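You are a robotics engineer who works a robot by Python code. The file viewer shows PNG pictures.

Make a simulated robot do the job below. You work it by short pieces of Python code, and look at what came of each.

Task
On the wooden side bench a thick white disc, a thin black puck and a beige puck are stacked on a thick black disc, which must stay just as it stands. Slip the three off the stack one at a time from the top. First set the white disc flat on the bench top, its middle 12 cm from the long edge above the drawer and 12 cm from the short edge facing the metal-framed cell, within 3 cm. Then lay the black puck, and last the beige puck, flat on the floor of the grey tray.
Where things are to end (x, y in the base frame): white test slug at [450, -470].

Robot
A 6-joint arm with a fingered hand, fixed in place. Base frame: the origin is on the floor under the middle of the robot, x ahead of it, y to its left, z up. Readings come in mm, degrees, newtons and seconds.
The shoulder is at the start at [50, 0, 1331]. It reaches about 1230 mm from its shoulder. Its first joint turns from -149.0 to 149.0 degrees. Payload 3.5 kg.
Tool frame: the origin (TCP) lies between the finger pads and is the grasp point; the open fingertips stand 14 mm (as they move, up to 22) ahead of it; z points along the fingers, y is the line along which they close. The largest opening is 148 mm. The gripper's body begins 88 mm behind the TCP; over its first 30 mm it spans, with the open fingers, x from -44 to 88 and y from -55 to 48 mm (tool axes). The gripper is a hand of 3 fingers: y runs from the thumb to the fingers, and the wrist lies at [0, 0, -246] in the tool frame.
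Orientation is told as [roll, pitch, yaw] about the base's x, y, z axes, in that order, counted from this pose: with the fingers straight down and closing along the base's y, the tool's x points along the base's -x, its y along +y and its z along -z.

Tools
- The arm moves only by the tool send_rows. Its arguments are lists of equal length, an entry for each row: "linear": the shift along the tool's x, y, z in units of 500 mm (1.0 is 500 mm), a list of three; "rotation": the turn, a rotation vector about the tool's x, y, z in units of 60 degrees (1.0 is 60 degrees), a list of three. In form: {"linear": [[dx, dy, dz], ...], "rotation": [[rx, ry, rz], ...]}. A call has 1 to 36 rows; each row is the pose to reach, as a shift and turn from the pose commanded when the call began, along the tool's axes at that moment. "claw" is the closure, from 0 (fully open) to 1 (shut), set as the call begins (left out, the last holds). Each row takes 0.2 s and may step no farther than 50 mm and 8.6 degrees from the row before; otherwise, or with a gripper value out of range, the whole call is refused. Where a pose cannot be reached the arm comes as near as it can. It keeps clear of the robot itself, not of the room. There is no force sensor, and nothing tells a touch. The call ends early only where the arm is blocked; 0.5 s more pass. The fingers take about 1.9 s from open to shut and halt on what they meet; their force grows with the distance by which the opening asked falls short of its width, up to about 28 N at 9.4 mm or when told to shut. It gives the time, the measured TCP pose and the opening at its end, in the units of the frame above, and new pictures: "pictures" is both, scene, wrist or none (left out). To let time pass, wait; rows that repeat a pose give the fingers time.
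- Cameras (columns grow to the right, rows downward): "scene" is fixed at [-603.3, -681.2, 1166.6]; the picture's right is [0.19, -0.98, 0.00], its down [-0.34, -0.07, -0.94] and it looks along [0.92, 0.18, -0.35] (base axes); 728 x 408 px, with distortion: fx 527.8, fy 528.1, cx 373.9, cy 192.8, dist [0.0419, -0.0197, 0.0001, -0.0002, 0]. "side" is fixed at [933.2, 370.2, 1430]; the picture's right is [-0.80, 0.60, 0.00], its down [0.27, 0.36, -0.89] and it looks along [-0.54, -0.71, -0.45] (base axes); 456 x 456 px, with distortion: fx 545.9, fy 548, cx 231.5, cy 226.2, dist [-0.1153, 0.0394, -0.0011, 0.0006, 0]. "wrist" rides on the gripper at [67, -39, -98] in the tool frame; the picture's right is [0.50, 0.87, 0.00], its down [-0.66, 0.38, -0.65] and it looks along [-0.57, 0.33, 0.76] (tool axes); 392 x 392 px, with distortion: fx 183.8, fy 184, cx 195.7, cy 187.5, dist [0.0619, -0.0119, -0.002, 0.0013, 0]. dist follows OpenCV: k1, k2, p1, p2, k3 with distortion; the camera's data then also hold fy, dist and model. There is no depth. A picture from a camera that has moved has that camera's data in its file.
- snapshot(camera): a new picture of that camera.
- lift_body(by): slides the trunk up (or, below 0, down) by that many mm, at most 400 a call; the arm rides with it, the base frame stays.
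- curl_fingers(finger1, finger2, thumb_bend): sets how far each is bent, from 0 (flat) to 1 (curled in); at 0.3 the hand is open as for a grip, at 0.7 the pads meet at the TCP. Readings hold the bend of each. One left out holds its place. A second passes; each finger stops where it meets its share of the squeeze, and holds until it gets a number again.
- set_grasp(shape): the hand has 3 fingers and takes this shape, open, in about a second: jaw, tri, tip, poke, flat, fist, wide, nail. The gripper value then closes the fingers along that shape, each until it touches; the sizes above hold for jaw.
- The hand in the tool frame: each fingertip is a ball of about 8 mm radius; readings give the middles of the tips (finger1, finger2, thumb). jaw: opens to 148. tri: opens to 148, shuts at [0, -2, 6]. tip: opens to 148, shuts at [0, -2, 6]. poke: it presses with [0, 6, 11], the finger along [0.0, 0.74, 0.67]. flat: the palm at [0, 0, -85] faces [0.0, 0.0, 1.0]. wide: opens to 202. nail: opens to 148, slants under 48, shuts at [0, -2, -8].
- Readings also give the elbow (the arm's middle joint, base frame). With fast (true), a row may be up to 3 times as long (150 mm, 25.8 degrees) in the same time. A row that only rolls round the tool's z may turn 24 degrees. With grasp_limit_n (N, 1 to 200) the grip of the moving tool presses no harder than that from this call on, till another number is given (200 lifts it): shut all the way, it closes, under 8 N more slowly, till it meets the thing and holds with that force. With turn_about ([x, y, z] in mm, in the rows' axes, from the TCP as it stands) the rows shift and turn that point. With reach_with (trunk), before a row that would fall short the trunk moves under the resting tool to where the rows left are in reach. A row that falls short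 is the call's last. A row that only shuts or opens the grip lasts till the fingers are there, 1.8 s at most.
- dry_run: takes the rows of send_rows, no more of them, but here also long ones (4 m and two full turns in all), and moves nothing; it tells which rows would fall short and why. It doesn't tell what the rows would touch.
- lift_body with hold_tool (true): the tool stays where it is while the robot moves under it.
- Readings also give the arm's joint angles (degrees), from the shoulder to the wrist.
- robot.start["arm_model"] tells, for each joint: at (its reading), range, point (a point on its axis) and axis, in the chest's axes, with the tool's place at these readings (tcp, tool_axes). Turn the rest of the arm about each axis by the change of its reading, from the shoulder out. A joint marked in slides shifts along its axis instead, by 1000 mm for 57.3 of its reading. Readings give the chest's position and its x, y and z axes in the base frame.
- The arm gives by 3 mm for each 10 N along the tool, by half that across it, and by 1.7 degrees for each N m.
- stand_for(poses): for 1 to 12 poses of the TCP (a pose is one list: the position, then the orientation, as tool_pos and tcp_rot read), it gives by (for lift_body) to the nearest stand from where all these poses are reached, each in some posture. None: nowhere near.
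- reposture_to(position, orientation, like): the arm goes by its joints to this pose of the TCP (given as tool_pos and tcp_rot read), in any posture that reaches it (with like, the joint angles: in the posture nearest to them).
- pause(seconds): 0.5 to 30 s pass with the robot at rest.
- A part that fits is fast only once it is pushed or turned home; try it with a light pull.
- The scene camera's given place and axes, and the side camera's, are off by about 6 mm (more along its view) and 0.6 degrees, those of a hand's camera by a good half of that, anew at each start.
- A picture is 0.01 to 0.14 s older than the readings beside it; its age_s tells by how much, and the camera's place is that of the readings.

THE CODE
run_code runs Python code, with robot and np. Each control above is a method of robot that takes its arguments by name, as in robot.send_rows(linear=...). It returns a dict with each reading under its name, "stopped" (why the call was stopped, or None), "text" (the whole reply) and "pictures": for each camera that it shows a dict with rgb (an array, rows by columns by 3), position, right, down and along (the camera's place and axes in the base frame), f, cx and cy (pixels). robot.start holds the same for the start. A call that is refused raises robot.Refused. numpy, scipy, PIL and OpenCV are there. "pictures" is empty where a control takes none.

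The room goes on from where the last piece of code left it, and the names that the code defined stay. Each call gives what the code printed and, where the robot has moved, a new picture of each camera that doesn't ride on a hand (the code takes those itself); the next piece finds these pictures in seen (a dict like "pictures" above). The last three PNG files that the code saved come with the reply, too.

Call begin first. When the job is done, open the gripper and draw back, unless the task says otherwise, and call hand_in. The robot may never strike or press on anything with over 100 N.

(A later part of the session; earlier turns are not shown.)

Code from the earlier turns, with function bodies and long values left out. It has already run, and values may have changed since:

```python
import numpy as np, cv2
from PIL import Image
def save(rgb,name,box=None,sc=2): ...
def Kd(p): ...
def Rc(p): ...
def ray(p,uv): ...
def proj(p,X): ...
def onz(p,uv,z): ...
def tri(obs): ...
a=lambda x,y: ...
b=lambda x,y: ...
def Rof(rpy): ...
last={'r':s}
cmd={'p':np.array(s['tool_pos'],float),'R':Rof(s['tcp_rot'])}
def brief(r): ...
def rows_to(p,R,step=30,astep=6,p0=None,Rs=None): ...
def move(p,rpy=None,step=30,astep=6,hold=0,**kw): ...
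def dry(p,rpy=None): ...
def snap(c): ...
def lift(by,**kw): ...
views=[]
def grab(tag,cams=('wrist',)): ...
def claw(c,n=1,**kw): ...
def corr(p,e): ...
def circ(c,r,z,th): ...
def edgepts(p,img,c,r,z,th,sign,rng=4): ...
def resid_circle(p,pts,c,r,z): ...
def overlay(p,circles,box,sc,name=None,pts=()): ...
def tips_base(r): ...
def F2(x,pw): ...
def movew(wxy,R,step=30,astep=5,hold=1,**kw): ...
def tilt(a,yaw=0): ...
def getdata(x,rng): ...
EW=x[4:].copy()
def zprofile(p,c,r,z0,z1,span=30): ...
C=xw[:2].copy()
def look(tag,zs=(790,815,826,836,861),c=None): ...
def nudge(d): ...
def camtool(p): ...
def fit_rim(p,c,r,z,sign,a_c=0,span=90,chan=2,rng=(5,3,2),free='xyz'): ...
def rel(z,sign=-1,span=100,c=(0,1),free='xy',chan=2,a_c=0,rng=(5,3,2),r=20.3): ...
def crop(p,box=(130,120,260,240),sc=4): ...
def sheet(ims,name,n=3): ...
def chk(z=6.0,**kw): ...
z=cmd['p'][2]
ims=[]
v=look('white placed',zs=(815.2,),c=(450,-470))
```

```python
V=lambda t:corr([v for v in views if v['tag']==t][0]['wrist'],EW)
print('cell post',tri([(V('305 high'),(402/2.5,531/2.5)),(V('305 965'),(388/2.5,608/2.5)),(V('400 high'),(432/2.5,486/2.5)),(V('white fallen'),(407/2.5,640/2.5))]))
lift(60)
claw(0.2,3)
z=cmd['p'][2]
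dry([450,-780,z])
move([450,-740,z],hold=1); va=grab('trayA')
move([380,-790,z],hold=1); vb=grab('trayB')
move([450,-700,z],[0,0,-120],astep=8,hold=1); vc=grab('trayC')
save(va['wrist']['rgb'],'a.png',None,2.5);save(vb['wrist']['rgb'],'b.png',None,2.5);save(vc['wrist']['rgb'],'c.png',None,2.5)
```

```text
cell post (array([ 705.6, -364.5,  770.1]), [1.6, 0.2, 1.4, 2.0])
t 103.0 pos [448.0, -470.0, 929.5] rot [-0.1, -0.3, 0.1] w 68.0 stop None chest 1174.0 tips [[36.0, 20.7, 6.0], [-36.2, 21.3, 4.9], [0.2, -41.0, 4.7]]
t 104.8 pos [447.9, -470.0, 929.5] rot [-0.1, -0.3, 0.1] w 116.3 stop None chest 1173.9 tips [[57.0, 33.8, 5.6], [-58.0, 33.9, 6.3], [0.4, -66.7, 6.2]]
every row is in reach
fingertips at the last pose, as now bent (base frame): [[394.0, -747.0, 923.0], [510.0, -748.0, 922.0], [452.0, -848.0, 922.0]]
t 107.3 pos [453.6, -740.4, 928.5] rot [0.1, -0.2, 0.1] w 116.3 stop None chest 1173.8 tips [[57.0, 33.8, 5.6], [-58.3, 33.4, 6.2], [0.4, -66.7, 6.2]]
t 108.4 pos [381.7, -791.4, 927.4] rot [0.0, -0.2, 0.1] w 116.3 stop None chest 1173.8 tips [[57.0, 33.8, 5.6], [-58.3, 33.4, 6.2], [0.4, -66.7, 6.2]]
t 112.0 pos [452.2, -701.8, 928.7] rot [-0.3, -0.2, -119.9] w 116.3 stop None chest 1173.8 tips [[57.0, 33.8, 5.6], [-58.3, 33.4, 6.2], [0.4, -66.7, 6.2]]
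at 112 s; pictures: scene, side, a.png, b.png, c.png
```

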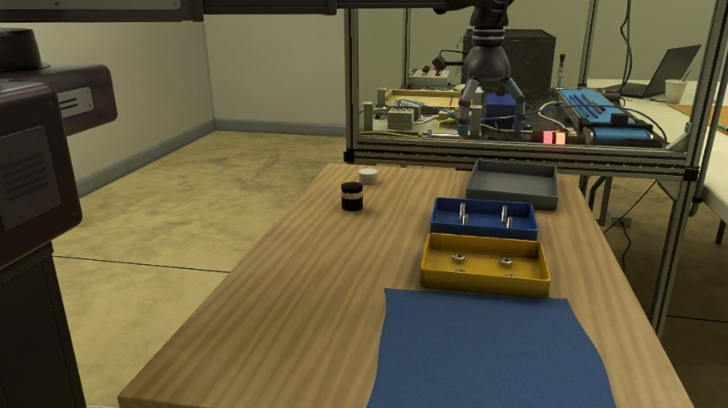

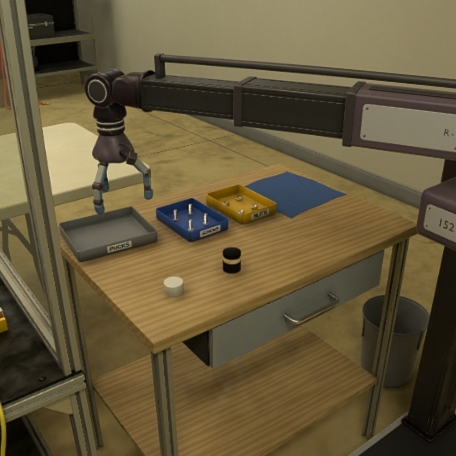

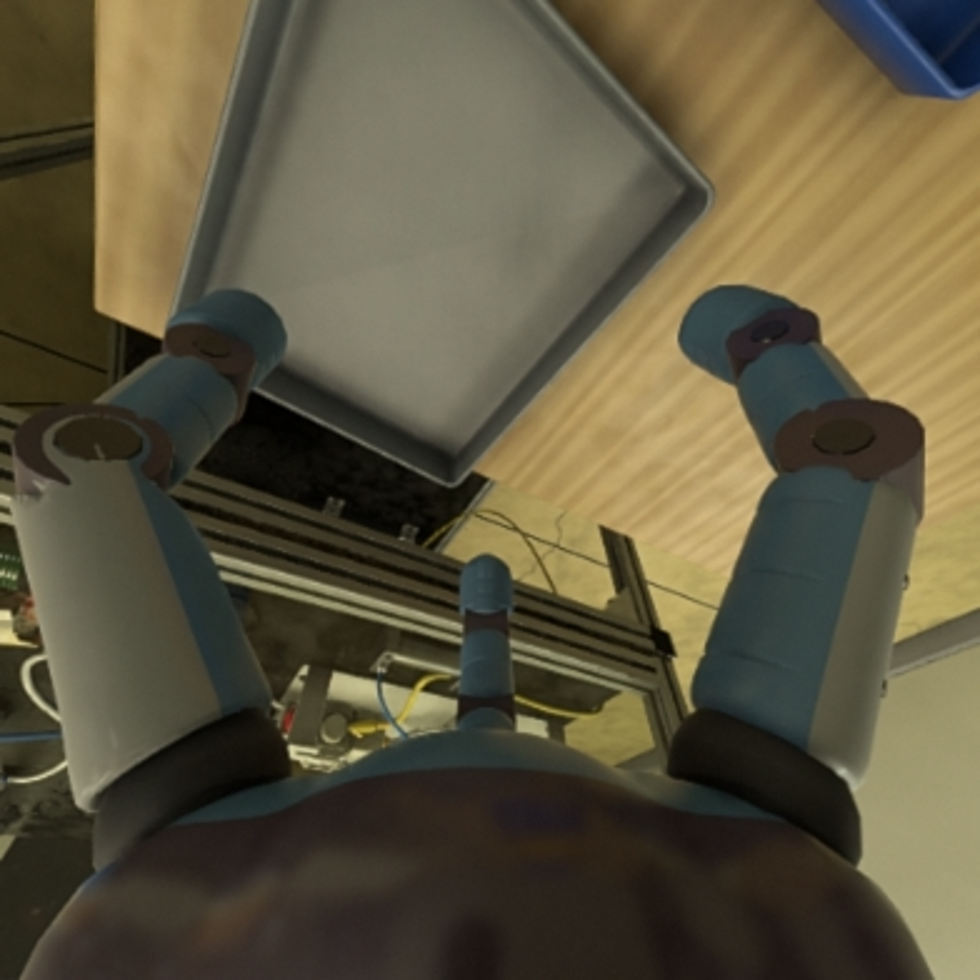

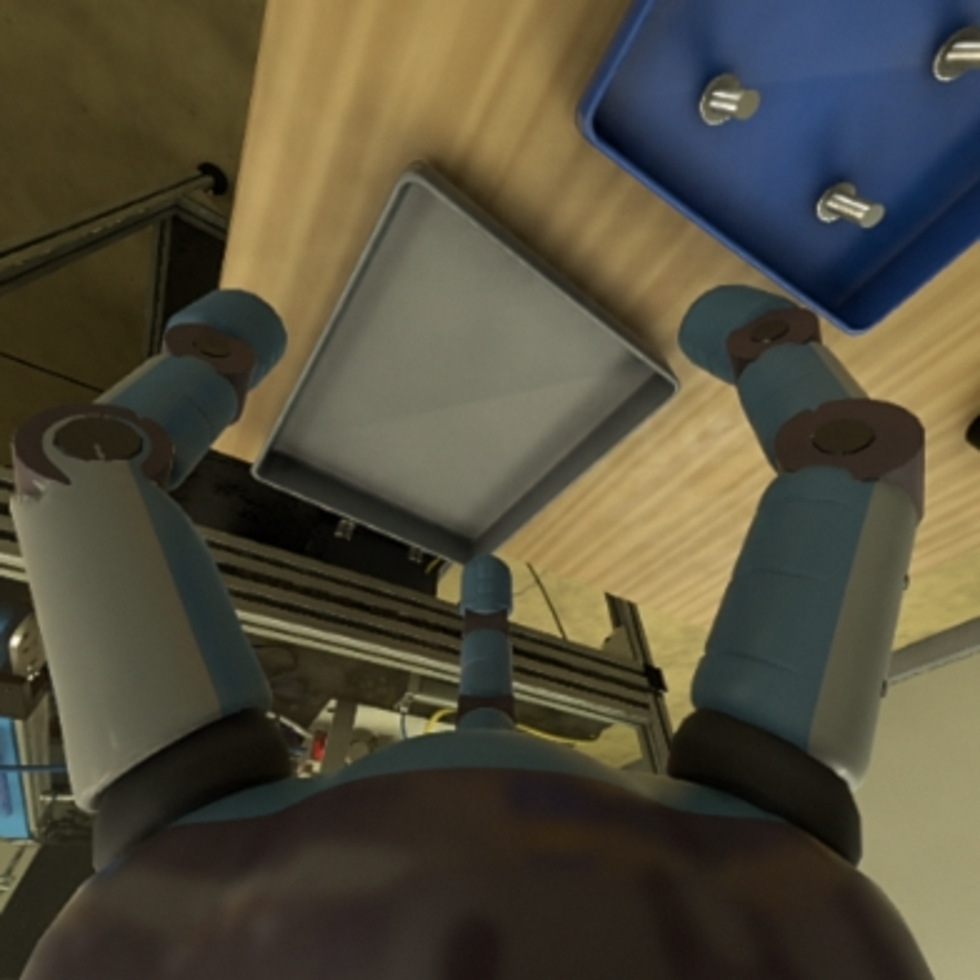

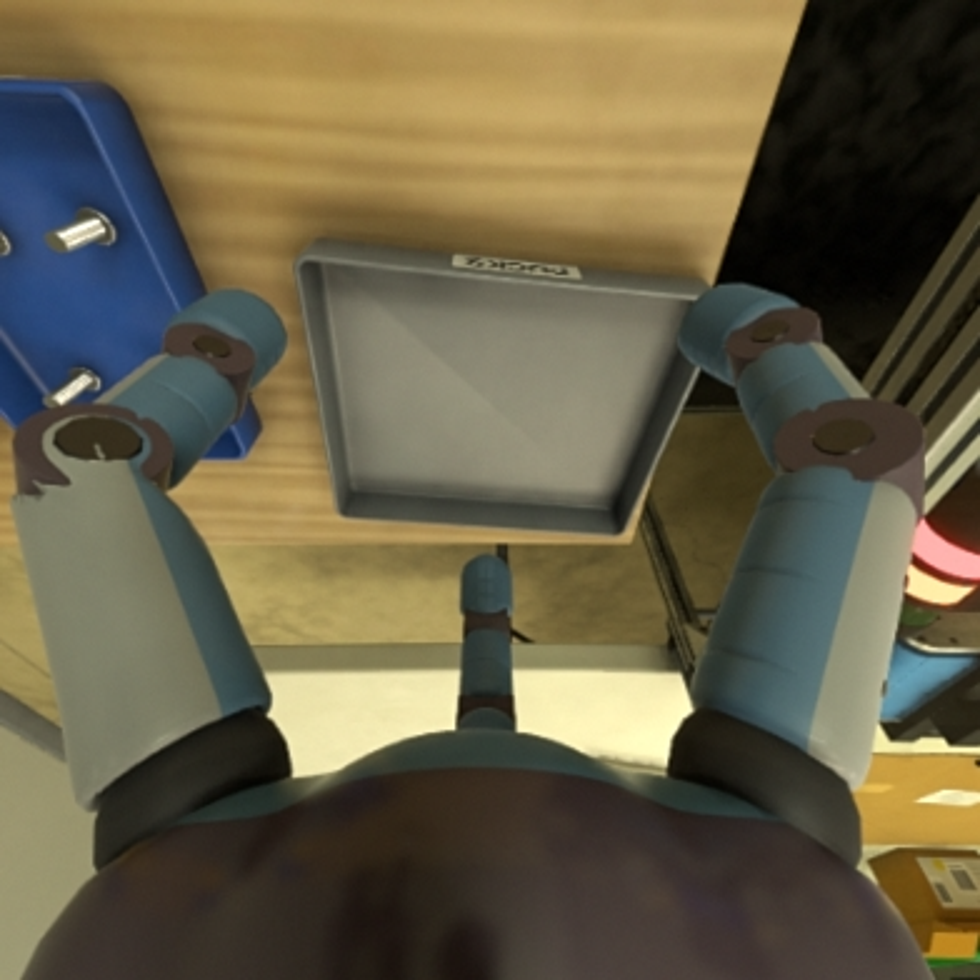

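```python
A_,B_,C_=V('trayA'),V('trayB'),V('trayC')
f=lambda x,y:(x/2.5-.3,y/2.5-.3)
print(tri([(A_,f(711,192)),(B_,f(677,386)),(C_,f(299,262))]))
print(tri([(A_,f(452,484)),(B_,f(470,562))]))
print(tri([(B_,f(408,172)),(C_,f(342,515))]))
print(tri([(B_,f(254,473)),(C_,f(621,532))]))
print('floor',tri([(A_,f(686,187)),(B_,f(657,372)),(C_,f(323,267))]))
print('floor',tri([(A_,f(455,455)),(B_,f(472,538))]))
print('floor',tri([(B_,f(272,452)),(C_,f(610,508))]))
save(va['wrist']['rgb'],'a.png',(240,45,300,105),12)
save(vb['wrist']['rgb'],'b.png',(230,120,290,180),12)
```

```text
(array([ 367.8, -682.1,  819.6]), [1.0, 0.8, 0.4])
(array([ 576. , -695.4,  804.8]), [0.7, 0.7])
(array([ 351.5, -844.9,  819.9]), [0.1, 0.1])
(array([ 546.7, -864.5,  818.7]), [1.0, 1.0])
floor (array([ 371.7, -687.8,  805.3]), [1.1, 0.2, 1.3])
floor (array([ 560.8, -701.9,  793.4]), [0.9, 0.9])
floor (array([ 542.5, -860.7,  799.4]), [1.6, 1.6])
at 112 s; pictures: a.png, b.png
```

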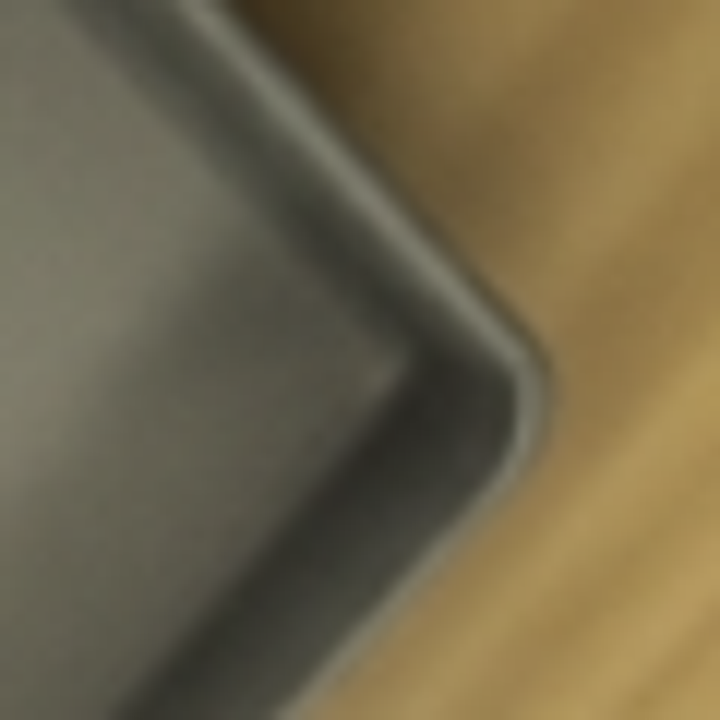

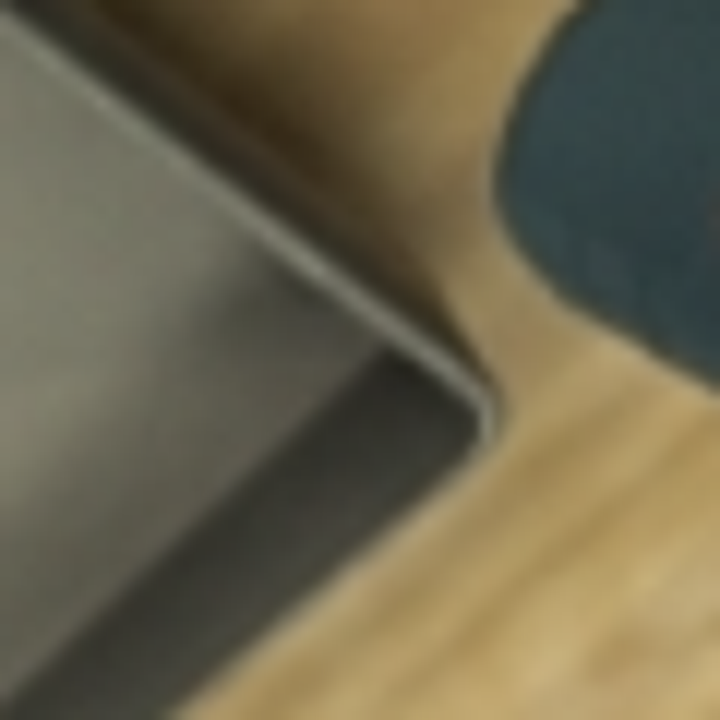

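```python
move([447,-772,cmd['p'][2]],[0,0,-35],astep=8,hold=1)
claw(0.72,4)
lift(840-cmd['p'][2])
lift(816-cmd['p'][2])
def shift(a,b,box):
    A=cv2.cvtColor(np.asarray(a['rgb']).astype(np.uint8),cv2.COLOR_RGB2GRAY).astype(np.float32)[box[1]:box[3],box[0]:box[2]]
    B=cv2.cvtColor(np.asarray(b['rgb']).astype(np.uint8),cv2.COLOR_RGB2GRAY).astype(np.float32)[box[1]:box[3],box[0]:box[2]]
    M=np.eye(2,3,dtype=np.float32)
    try: _,M=cv2.findTransformECC(A,B,M,cv2.MOTION_TRANSLATION,(3,100,1e-6),None,3)
    except Exception as e: return None
    return np.round(M[:,2].astype(float),2).tolist()
ref=snap('wrist'); ims=[crop(ref)]
boxes=[(120,155,165,195),(222,143,275,185),(180,200,208,240)]
for i in range(9):
    r=lift(-1); p=snap('wrist'); ims.append(crop(p))
    sh=[shift(ref,p,b) for b in boxes]; print('   cmd',round(cmd['p'][2],1),sh)
    if max(np.linalg.norm(q) for q in sh if q)>0.5: break
sheet(ims[:1]+ims[-5:],'a.png')
```

```text
t 114.7 pos [447.3, -771.5, 928.2] rot [0.1, -0.1, -34.7] w 116.3 stop None chest 1173.8 tips [[57.0, 33.8, 5.6], [-58.3, 33.4, 6.2], [0.4, -66.7, 6.2]]
t 117.3 pos [447.4, -771.4, 928.2] rot [0.1, 0.0, -34.9] w 42.4 stop None chest 1173.8 tips [[24.5, 14.1, 4.6], [-24.3, 14.2, 6.3], [0.2, -28.9, 6.1]]
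t 118.8 pos [447.0, -773.1, 839.7] rot [0.1, 0.0, -34.9] w 42.4 stop None chest 1084.6 tips [[24.5, 14.1, 4.6], [-24.3, 14.2, 6.3], [0.2, -28.9, 6.1]]
t 119.6 pos [446.8, -772.6, 815.7] rot [0.0, 0.0, -34.9] w 42.4 stop None chest 1061.0 tips [[24.5, 14.1, 4.6], [-24.3, 14.2, 6.3], [0.2, -28.9, 6.1]]
t 120.2 pos [447.2, -773.1, 814.7] rot [0.1, 0.0, -34.9] w 42.4 stop None chest 1060.0 tips [[24.5, 14.1, 4.6], [-24.3, 14.2, 6.3], [0.2, -28.9, 6.1]]
   cmd 815.0 [[-0.03, 0.02], [-0.0, -0.01], [0.0, 0.07]]
t 121.0 pos [448.5, -773.0, 812.8] rot [0.1, 0.0, -34.9] w 42.4 stop None chest 1059.1 tips [[24.5, 14.1, 4.6], [-24.3, 14.2, 6.3], [0.2, -28.9, 6.1]]
   cmd 814.0 [[-0.02, 0.01], [0.01, -0.01], [0.01, 0.15]]
t 121.7 pos [448.6, -772.8, 812.7] rot [0.1, 0.0, -34.9] w 42.4 stop None chest 1058.2 tips [[24.5, 14.1, 4.6], [-24.3, 14.2, 6.3], [0.2, -28.9, 6.1]]
   cmd 813.0 [[0.0, 0.03], [0.03, 0.02], [-0.01, 0.17]]
t 122.1 pos [448.6, -772.8, 812.8] rot [0.1, 0.0, -34.9] w 42.4 stop None chest 1058.2 tips [[24.5, 14.1, 4.6], [-24.3, 14.2, 6.3], [0.2, -28.9, 6.1]]
   cmd 812.0 [[-0.01, -0.02], [0.03, 0.01], [-0.01, 0.22]]
t 122.7 pos [447.7, -773.1, 811.2] rot [0.1, 0.0, -34.9] w 42.4 stop None chest 1057.4 tips [[24.5, 14.1, 4.6], [-24.3, 14.2, 6.3], [0.2, -28.9, 6.1]]
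   cmd 811.0 [[-0.03, -0.01], [-0.0, 0.01], [-0.03, 0.25]]
t 123.2 pos [448.4, -772.4, 810.5] rot [0.1, 0.0, -34.9] w 42.4 stop None chest 1054.8 tips [[24.5, 14.1, 4.6], [-24.3, 14.2, 6.3], [0.2, -28.9, 6.1]]
   cmd 810.0 [[-0.04, 0.01], [0.04, 0.02], [-0.01, 0.28]]
t 123.8 pos [449.6, -772.9, 809.2] rot [0.1, 0.0, -34.9] w 42.4 stop None chest 1054.8 tips [[24.5, 14.1, 4.6], [-24.3, 14.2, 6.3], [0.2, -28.9, 6.1]]
   cmd 809.0 [[-0.03, -0.03], [0.04, 0.03], [-0.02, 0.29]]
t 124.8 pos [449.6, -772.5, 809.0] rot [0.1, -0.1, -34.9] w 42.4 stop None chest 1053.5 tips [[24.5, 14.1, 4.6], [-24.3, 14.2, 6.3], [0.2, -28.9, 6.1]]
   cmd 808.0 [[-0.25, -0.08], [-0.22, -0.01], [-0.25, 0.28]]
t 125.7 pos [448.8, -772.6, 808.7] rot [-0.1, -0.3, -34.8] w 42.8 stop None chest 1053.3 tips [[24.5, 14.1, 4.6], [-24.4, 14.0, 4.9], [0.2, -28.9, 6.1]]
   cmd 807.0 [[0.03, -0.01], [-0.39, 0.01], [-0.46, 0.45]]
at 126 s; pictures: scene, side, a.png
```

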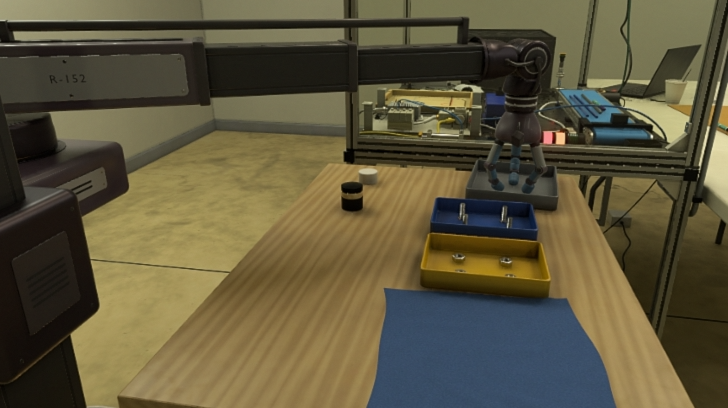

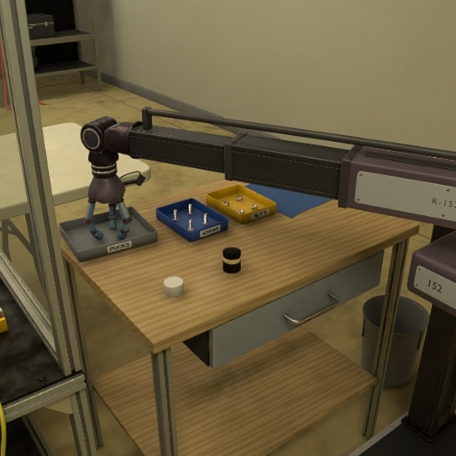

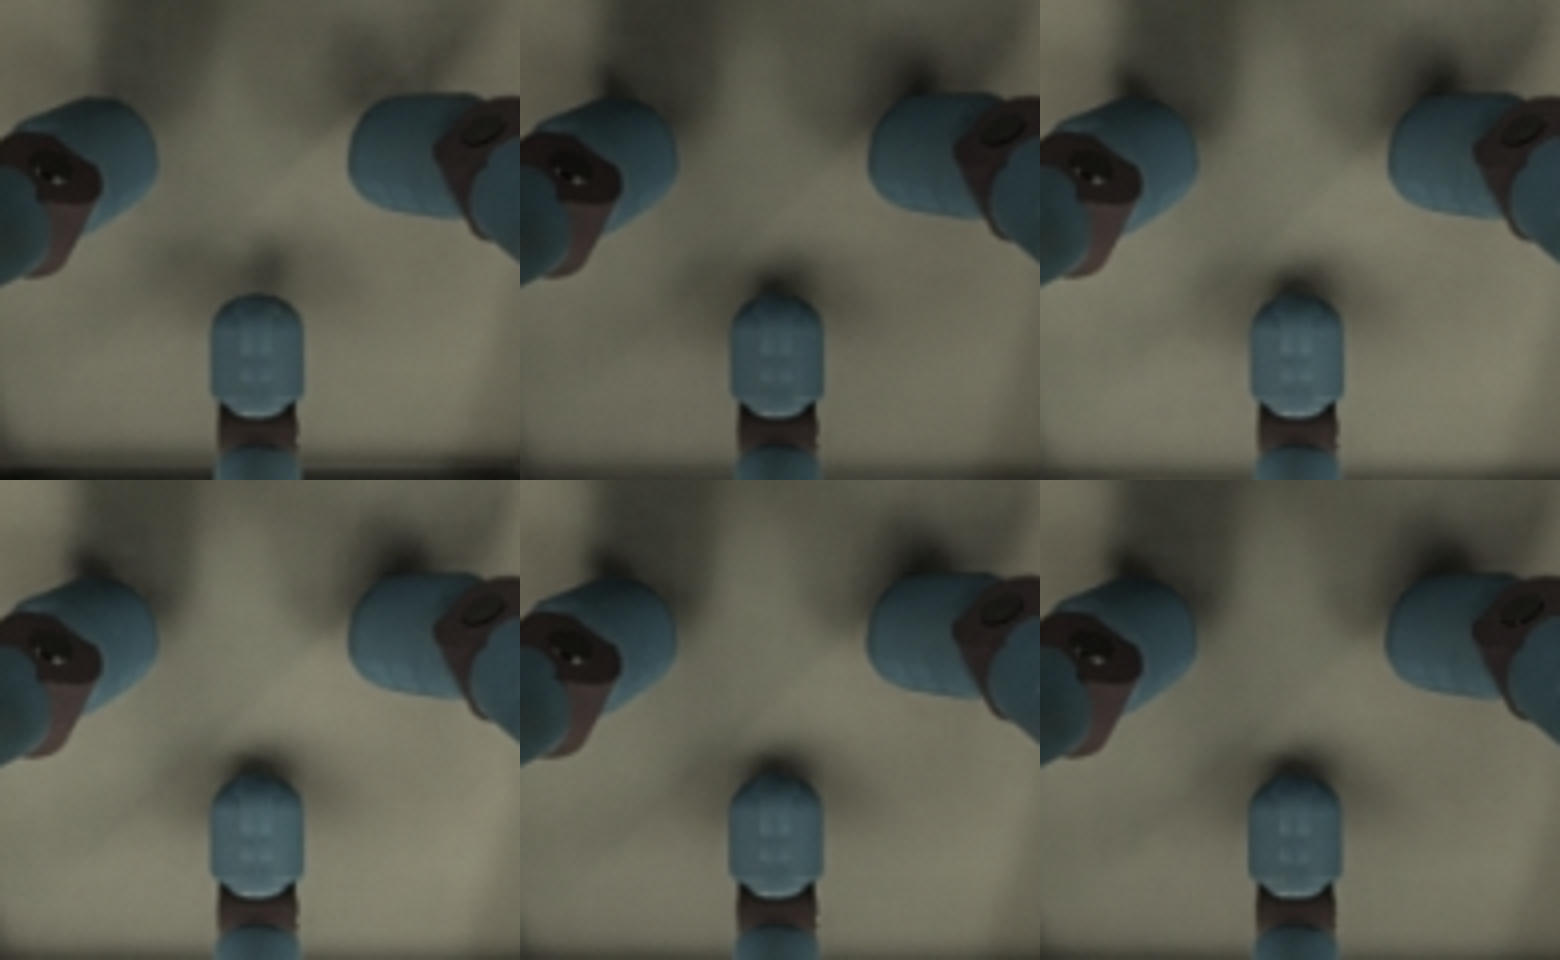

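```python
lift(885-cmd['p'][2])
claw(0.56,3)
move([C[0],C[1],885],[0,0,-35],hold=2)
lift(-25)
v=look('black above',zs=(835.2,))
pt=camtool(v['wrist'])
print(cmd['p'],fit_rim(pt,(0,0),20.3,835.2-cmd['p'][2],1,span=100,free='xy',chan=0),fit_rim(pt,(0,0),20.3,835.2-cmd['p'][2],1,span=100,free='xyr',chan=0))
```

```text
t 127.3 pos [448.6, -772.6, 884.8] rot [-0.1, 0.0, -35.0] w 41.8 stop None chest 1129.2 tips [[24.3, 14.3, 6.5], [-24.9, 14.7, 6.1], [0.2, -28.9, 6.1]]
t 128.4 pos [448.6, -772.6, 884.9] rot [-0.1, 0.0, -35.0] w 65.1 stop None chest 1129.2 tips [[35.0, 19.2, 5.4], [-35.5, 21.1, 6.5], [-0.7, -39.7, 6.1]]
t 131.3 pos [298.8, -471.4, 884.6] rot [-0.1, -0.1, -35.0] w 65.1 stop None chest 1129.9 tips [[35.0, 19.2, 5.4], [-35.5, 21.1, 6.5], [0.3, -40.2, 5.7]]
t 132.2 pos [298.3, -471.5, 860.7] rot [0.0, 0.0, -35.0] w 65.1 stop None chest 1106.1 tips [[35.0, 19.2, 5.4], [-35.5, 21.1, 6.5], [0.3, -40.2, 5.7]]
tips [[280.6423460278254, -435.69710547736474, 855.3000000000001], [339.4823603792663, -474.5778553559644, 854.2], [274.9964816454013, -504.2578392495122, 855.0]] mean [ 298.4 -471.5  854.8]
[ 299.1 -469.9  860. ] (array([ -1.2,   1.7, -24.8,  20.3]), 31, 0.08) (array([ -1.2,   1.7, -24.8,  20.3]), 31, 0.08)
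at 132 s; pictures: scene, side, a.png, b.png
```

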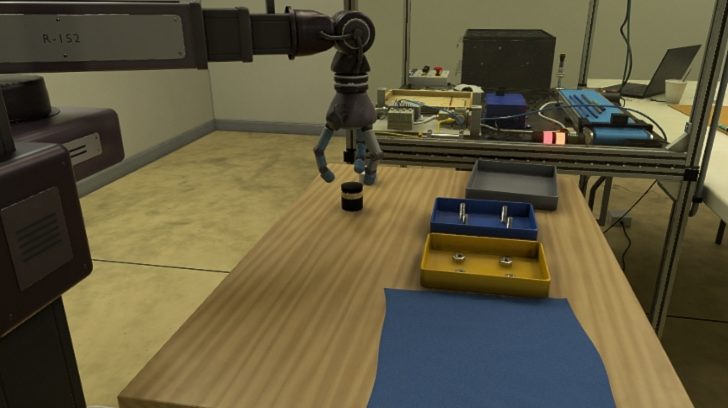

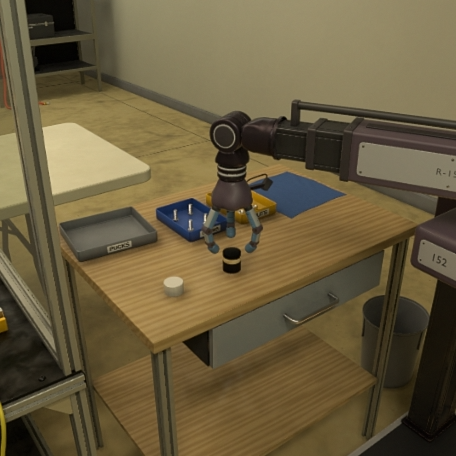

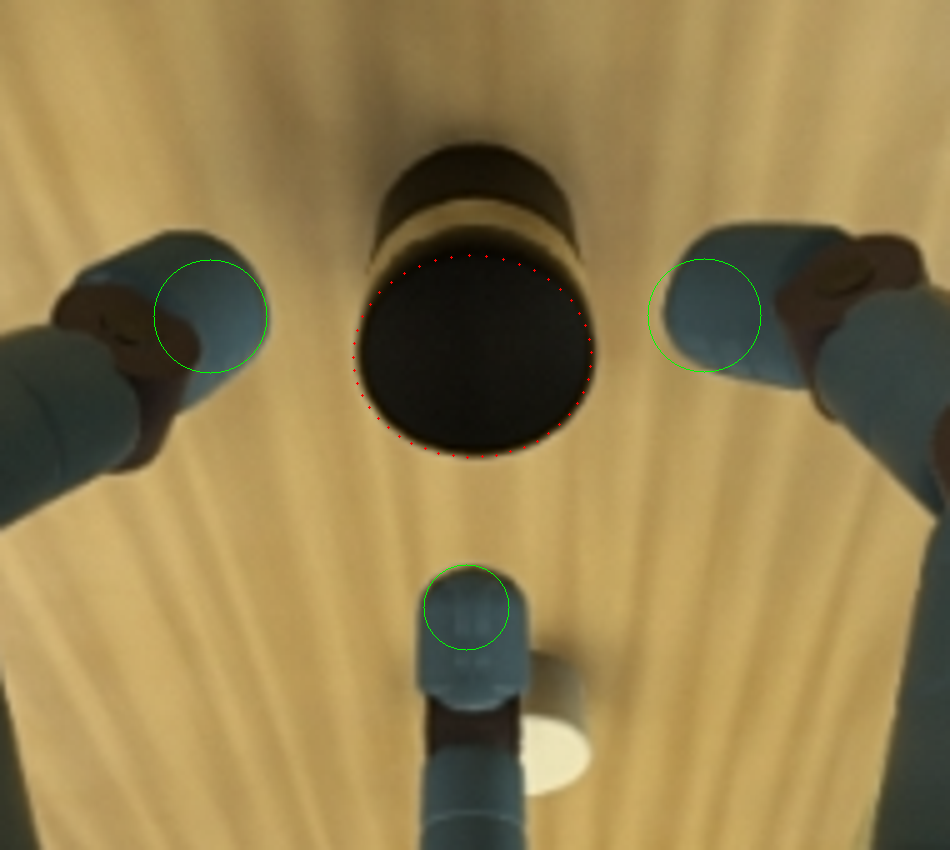

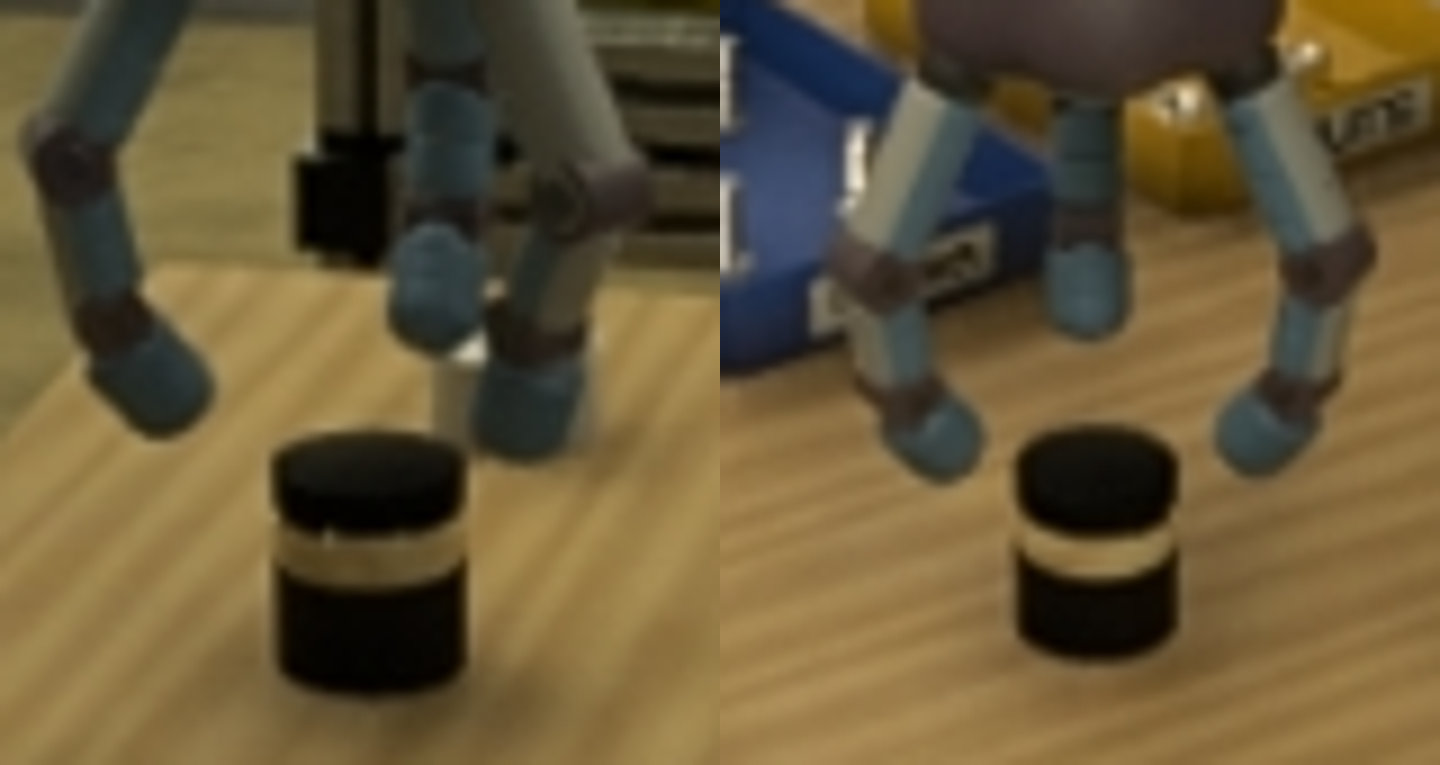

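```python
def rz(v2,yaw): 
    a=np.radians(yaw); return np.array([[np.cos(a),-np.sin(a)],[np.sin(a),np.cos(a)]])@np.array(v2)
nudge(rz([-1.7,1.7],-35))
lift(836.4-cmd['p'][2])
claw(0.66,4)
v=look('black pre',zs=(835.2,))
pt=camtool(v['wrist'])
zt=835.2-cmd['p'][2]
print(cmd['p'],fit_rim(pt,(0,0),20.3,zt,1,span=100,free='xy',chan=0))
for fr in ('xy','xyz'):
    print([fit_rim(pt,(0,0),20.3,zt,1,span=25,a_c=a,free=fr,chan=0) for a in (-65,65)])
print(zprofile(pt,np.array([0.5,0]),20.3,-55,5))
```

```text
t 132.8 pos [298.3, -468.8, 860.2] rot [0.0, 0.0, -35.0] w 65.1 stop None chest 1106.5 tips [[35.0, 19.2, 5.4], [-35.5, 21.1, 6.5], [0.3, -40.2, 5.7]]
t 133.7 pos [297.8, -469.8, 835.6] rot [0.0, 0.0, -35.0] w 65.1 stop None chest 1082.1 tips [[35.0, 19.2, 5.4], [-35.5, 21.1, 6.5], [0.3, -40.2, 5.7]]
t 135.3 pos [297.8, -469.8, 836.0] rot [0.0, 0.0, -35.0] w 50.4 stop None chest 1082.4 tips [[28.4, 16.8, 6.0], [-28.0, 16.5, 6.1], [-0.7, -33.6, 6.3]]
tips [[284.1721660728902, -439.7486748635752, 830.0], [330.20026843988404, -472.3441314870609, 829.9], [279.10123816960714, -497.72501219355587, 829.7]] mean [ 297.8 -469.9  829.9]
[ 298.7 -467.5  836.4] (array([ 1.2,  0.8, -1.2, 20.3]), 31, 0.14)
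[(array([ 1.1,  0.7, -1.2, 20.3]), 31, 0.05), (array([ 0.9,  0.8, -1.2, 20.3]), 31, 0.1)]
[(array([-1.7, -0.2,  2. , 20.3]), 31, 0.05), (array([-3.4, -2.8,  5. , 20.3]), 31, 0.08)]
[(np.float64(-45.0), np.float64(-1.1)), (np.float64(-20.3), np.float64(1.9)), (np.float64(-9.8), np.float64(-1.6))]
at 135 s; pictures: scene, side, a.png, b.png
```

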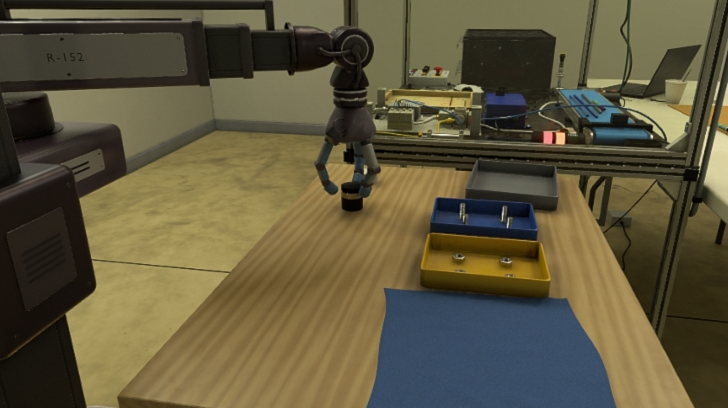

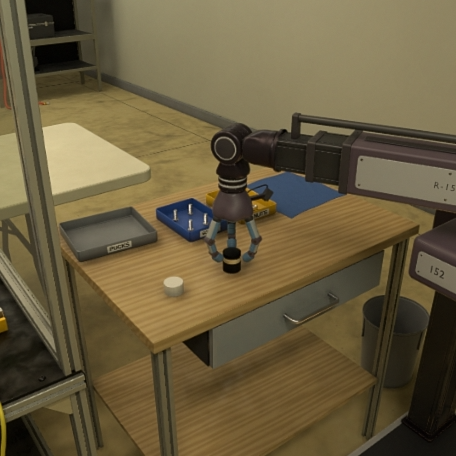

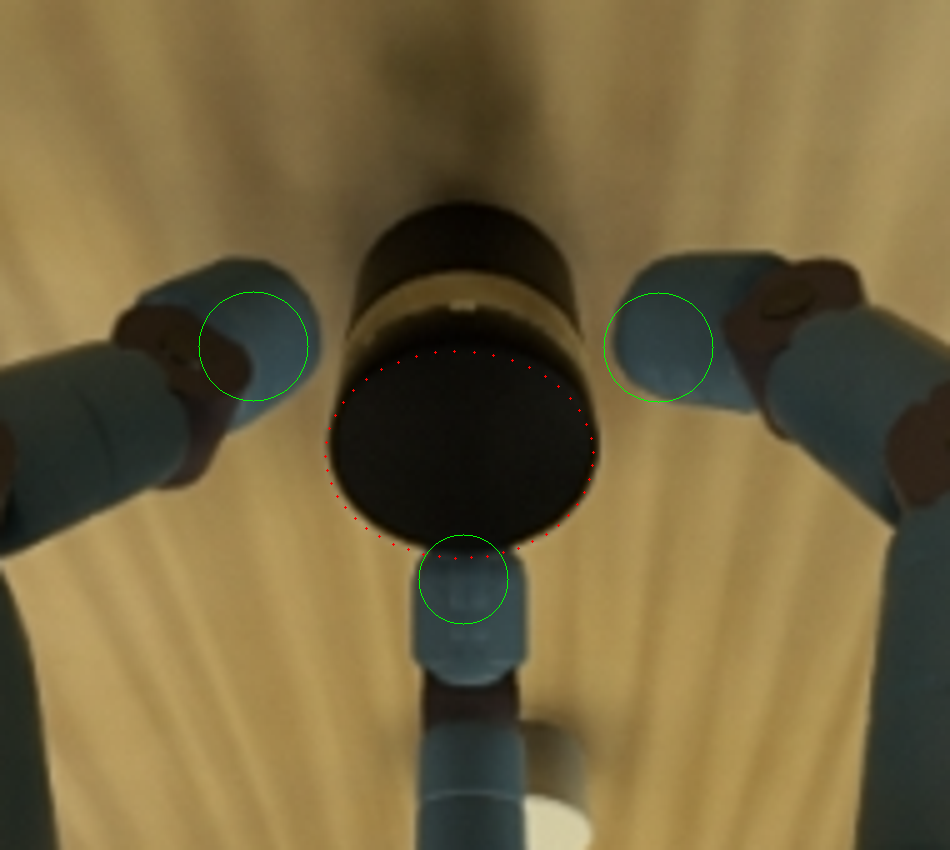

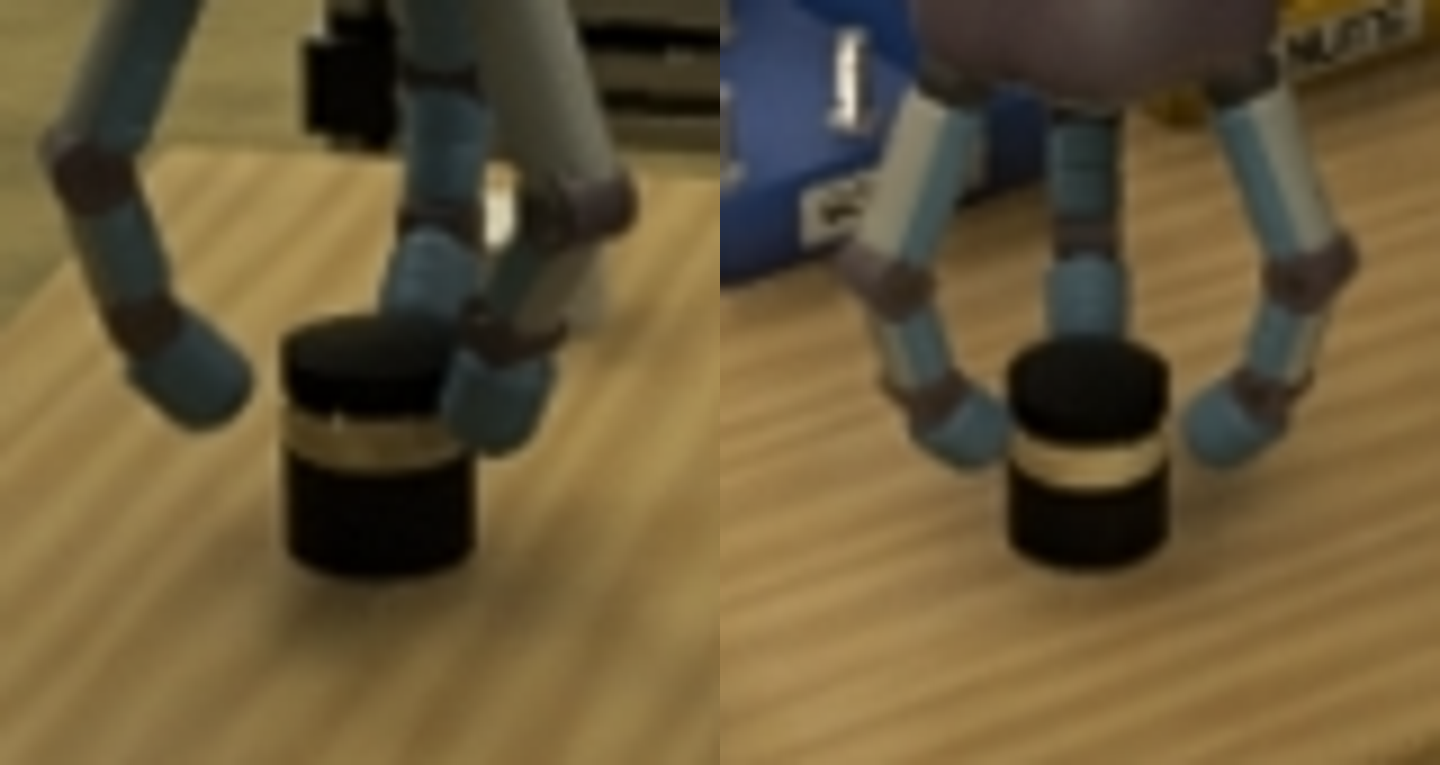

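```python
lift(0.7)
ims=[]
def chkb(z=-1.5,sign=1,chan=0):
    p=snap('wrist'); ims.append(crop(p)); pt=camtool(p)
    print('   ',last['r']['bend'],fit_rim(pt,(0.5,0.3),20.3,z,sign,span=100,free='xy',chan=chan),zprofile(pt,np.array([0.5,0]),20.3,-65,5))
chkb()
for c in (0.69,0.715,0.74,0.765):
    claw(c,5); chkb()
v=look('black grip',zs=(835.2,))
sheet(ims,'c.png')
```

```text
t 135.8 pos [297.8, -469.8, 836.0] rot [0.0, 0.0, -35.0] w 50.6 stop None chest 1082.4 tips [[28.4, 16.8, 6.0], [-28.0, 16.5, 6.1], [-0.7, -33.6, 6.3]]
    [0.57, 0.57, 0.56] (array([ 1.5,  1. , -1.5, 20.3]), 29, 0.17) [(np.float64(-45.0), np.float64(-1.1)), (np.float64(-20.3), np.float64(2.0)), (np.float64(-10.2), np.float64(-1.6))]
t 137.2 pos [297.8, -469.8, 836.0] rot [0.0, 0.0, -35.0] w 44.2 stop None chest 1082.4 tips [[26.8, 16.2, 5.7], [-27.2, 14.8, 5.6], [-0.2, -31.1, 5.6]]
    [0.57, 0.58, 0.58] (array([-0.2, -0.2, -1.5, 20.3]), 30, 0.22) [(np.float64(-45.0), np.float64(-1.1)), (np.float64(-20.4), np.float64(1.9)), (np.float64(-13.0), np.float64(-1.6))]
t 138.4 pos [297.8, -469.8, 836.0] rot [0.0, 0.0, -35.0] w 41.0 stop None chest 1082.4 tips [[27.4, 15.7, 6.0], [-25.2, 14.8, 6.1], [-0.3, -28.8, 6.3]]
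    [0.58, 0.59, 0.59] (array([-0.3,  0.4, -1.5, 20.3]), 31, 0.24) [(np.float64(-45.0), np.float64(-1.1)), (np.float64(-20.9), np.float64(1.9)), (np.float64(-12.5), np.float64(-1.5))]
t 140.1 pos [297.8, -469.8, 836.0] rot [0.0, 0.0, -35.0] w 39.4 stop None chest 1082.4 tips [[22.7, 13.1, 6.7], [-23.0, 12.7, 6.6], [-0.2, -27.4, 5.4]]
    [0.6, 0.6, 0.59] (array([ 0.3,  0.9, -1.5, 20.3]), 31, 0.24) [(np.float64(-45.0), np.float64(-1.1)), (np.float64(-21.0), np.float64(2.0)), (np.float64(-11.7), np.float64(-1.5))]
t 141.4 pos [297.8, -469.8, 836.0] rot [0.0, 0.0, -35.0] w 39.0 stop None chest 1082.4 tips [[21.7, 13.2, 5.7], [-22.1, 12.6, 4.7], [0.7, -24.9, 4.7]]
    [0.61, 0.61, 0.6] (array([ 0.9,  1.4, -1.5, 20.3]), 31, 0.3) [(np.float64(-45.0), np.float64(-1.2)), (np.float64(-21.9), np.float64(1.9)), (np.float64(-11.8), np.float64(-1.5))]
tips [[287.5956095987627, -446.54058434656764, 830.3], [323.1303232768099, -472.1547234853168, 831.3], [282.9445403038567, -489.7953823973502, 831.3]] mean [ 297.9 -469.5  831. ]
at 141 s; pictures: scene, side, a.png, b.png, c.png
```

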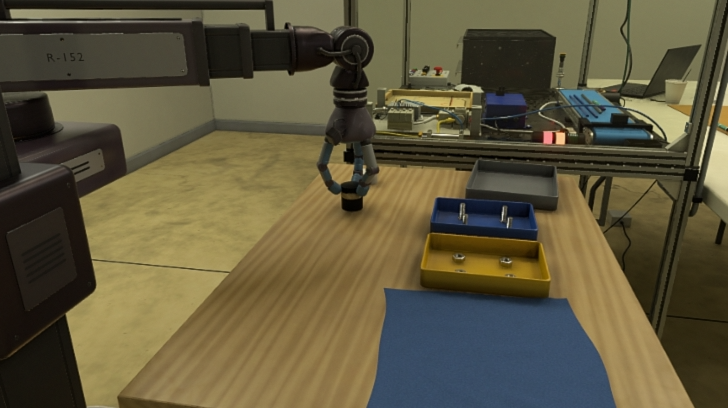

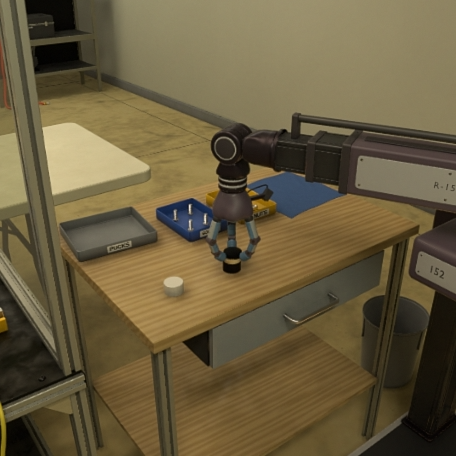

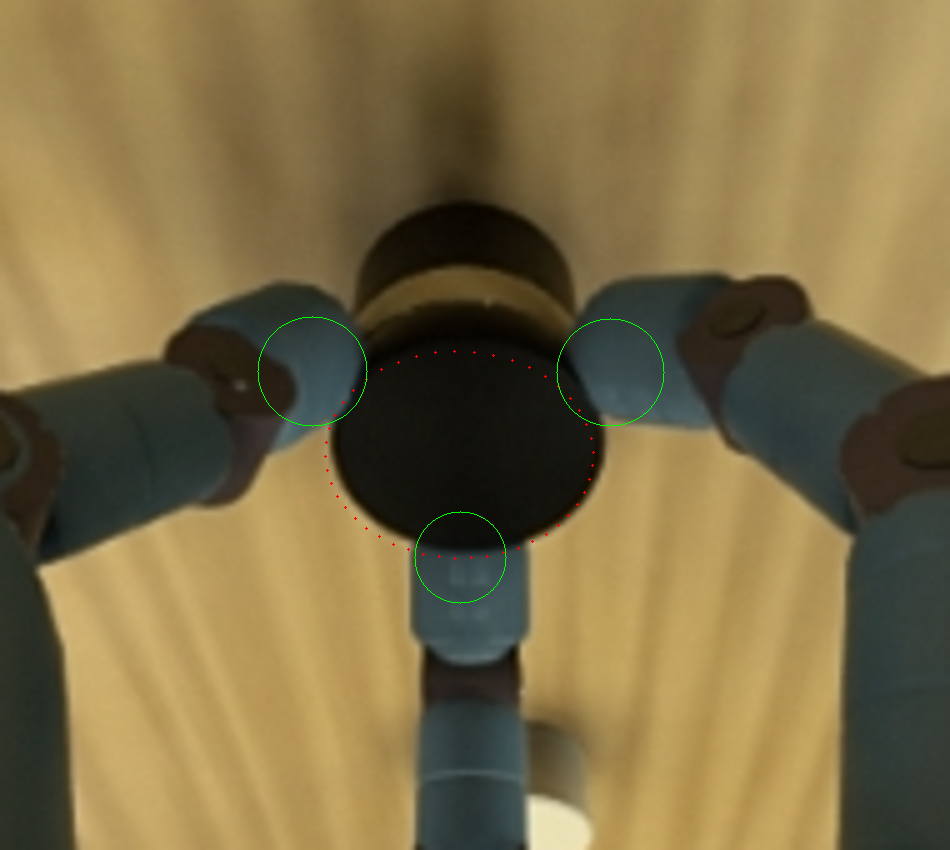

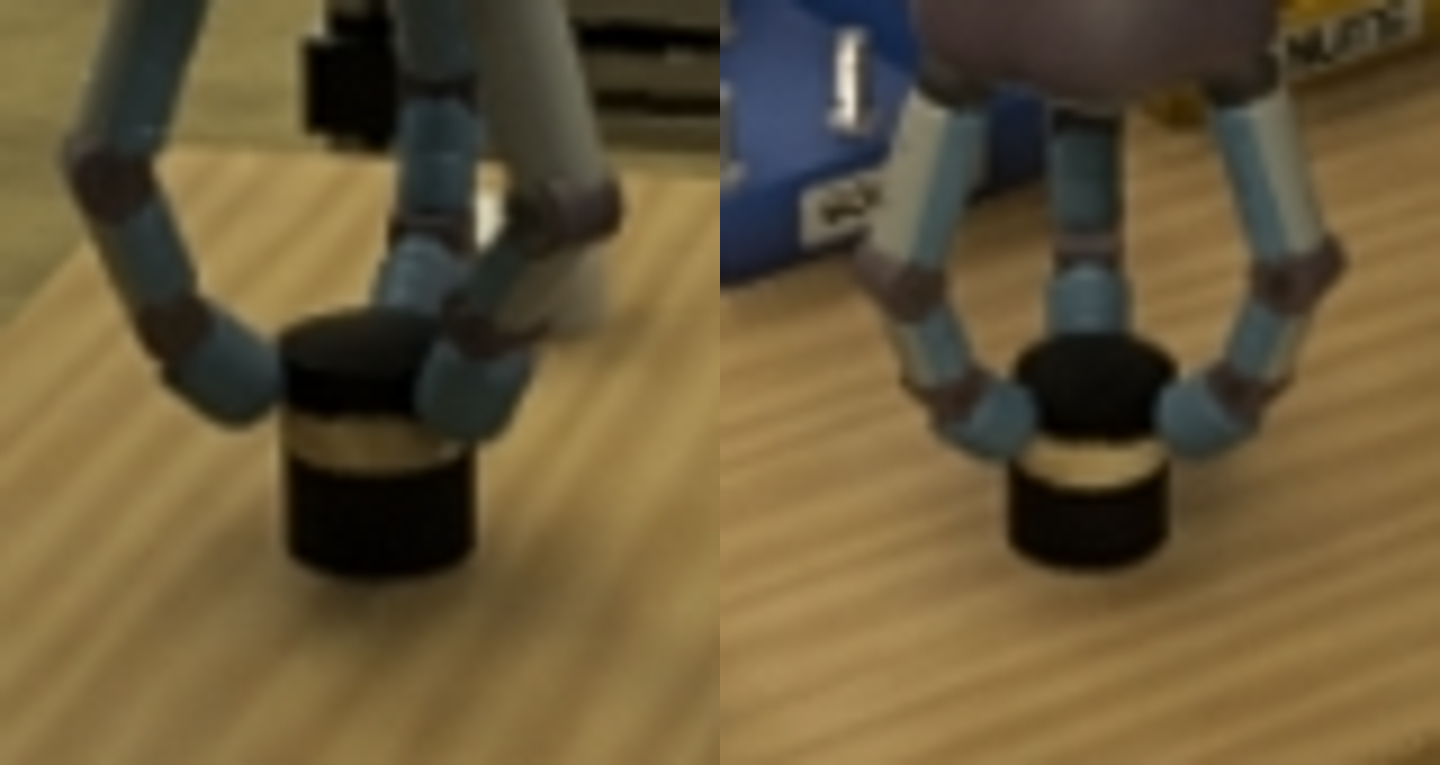

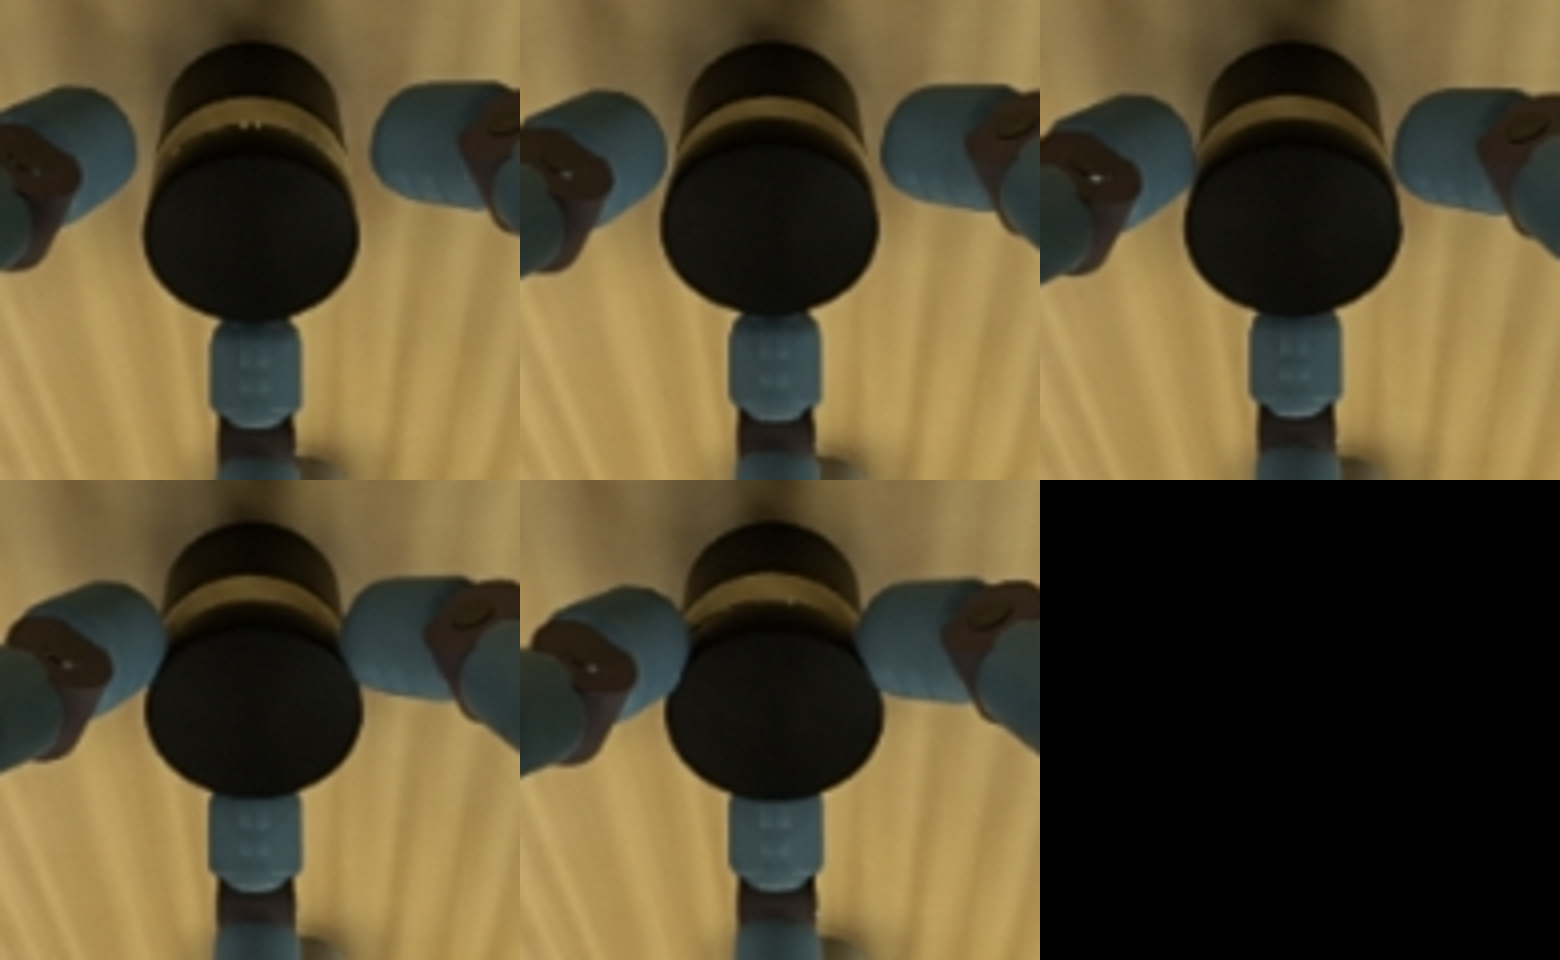

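```python
cmd['p'][2]-=0.7   # the 0.7 mm lift was too small to be carried out
ims=[]
lift(3); chkb()
v=look('black up3',zs=(838.2,))
sheet(ims,'c.png',1)
```

```text
t 142.2 pos [297.3, -470.0, 839.1] rot [0.0, 0.0, -35.0] w 39.0 stop None chest 1086.0 tips [[21.7, 13.2, 5.7], [-22.1, 12.6, 4.7], [0.7, -24.9, 4.7]]
    [0.61, 0.61, 0.6] (array([ 0.9,  1.5, -1.5, 20.3]), 31, 0.29) [(np.float64(-48.7), np.float64(-1.4)), (np.float64(-25.7), np.float64(1.9)), (np.float64(-15.6), np.float64(-1.0)), (np.float64(-10.7), np.float64(-0.7))]
tips [[287.0956095987627, -446.74058434656763, 833.4], [322.6303232768099, -472.3547234853168, 834.4], [282.4445403038567, -489.99538239735017, 834.4]] mean [ 297.4 -469.7  834.1]
at 142 s; pictures: scene, side, a.png, b.png, c.png
```

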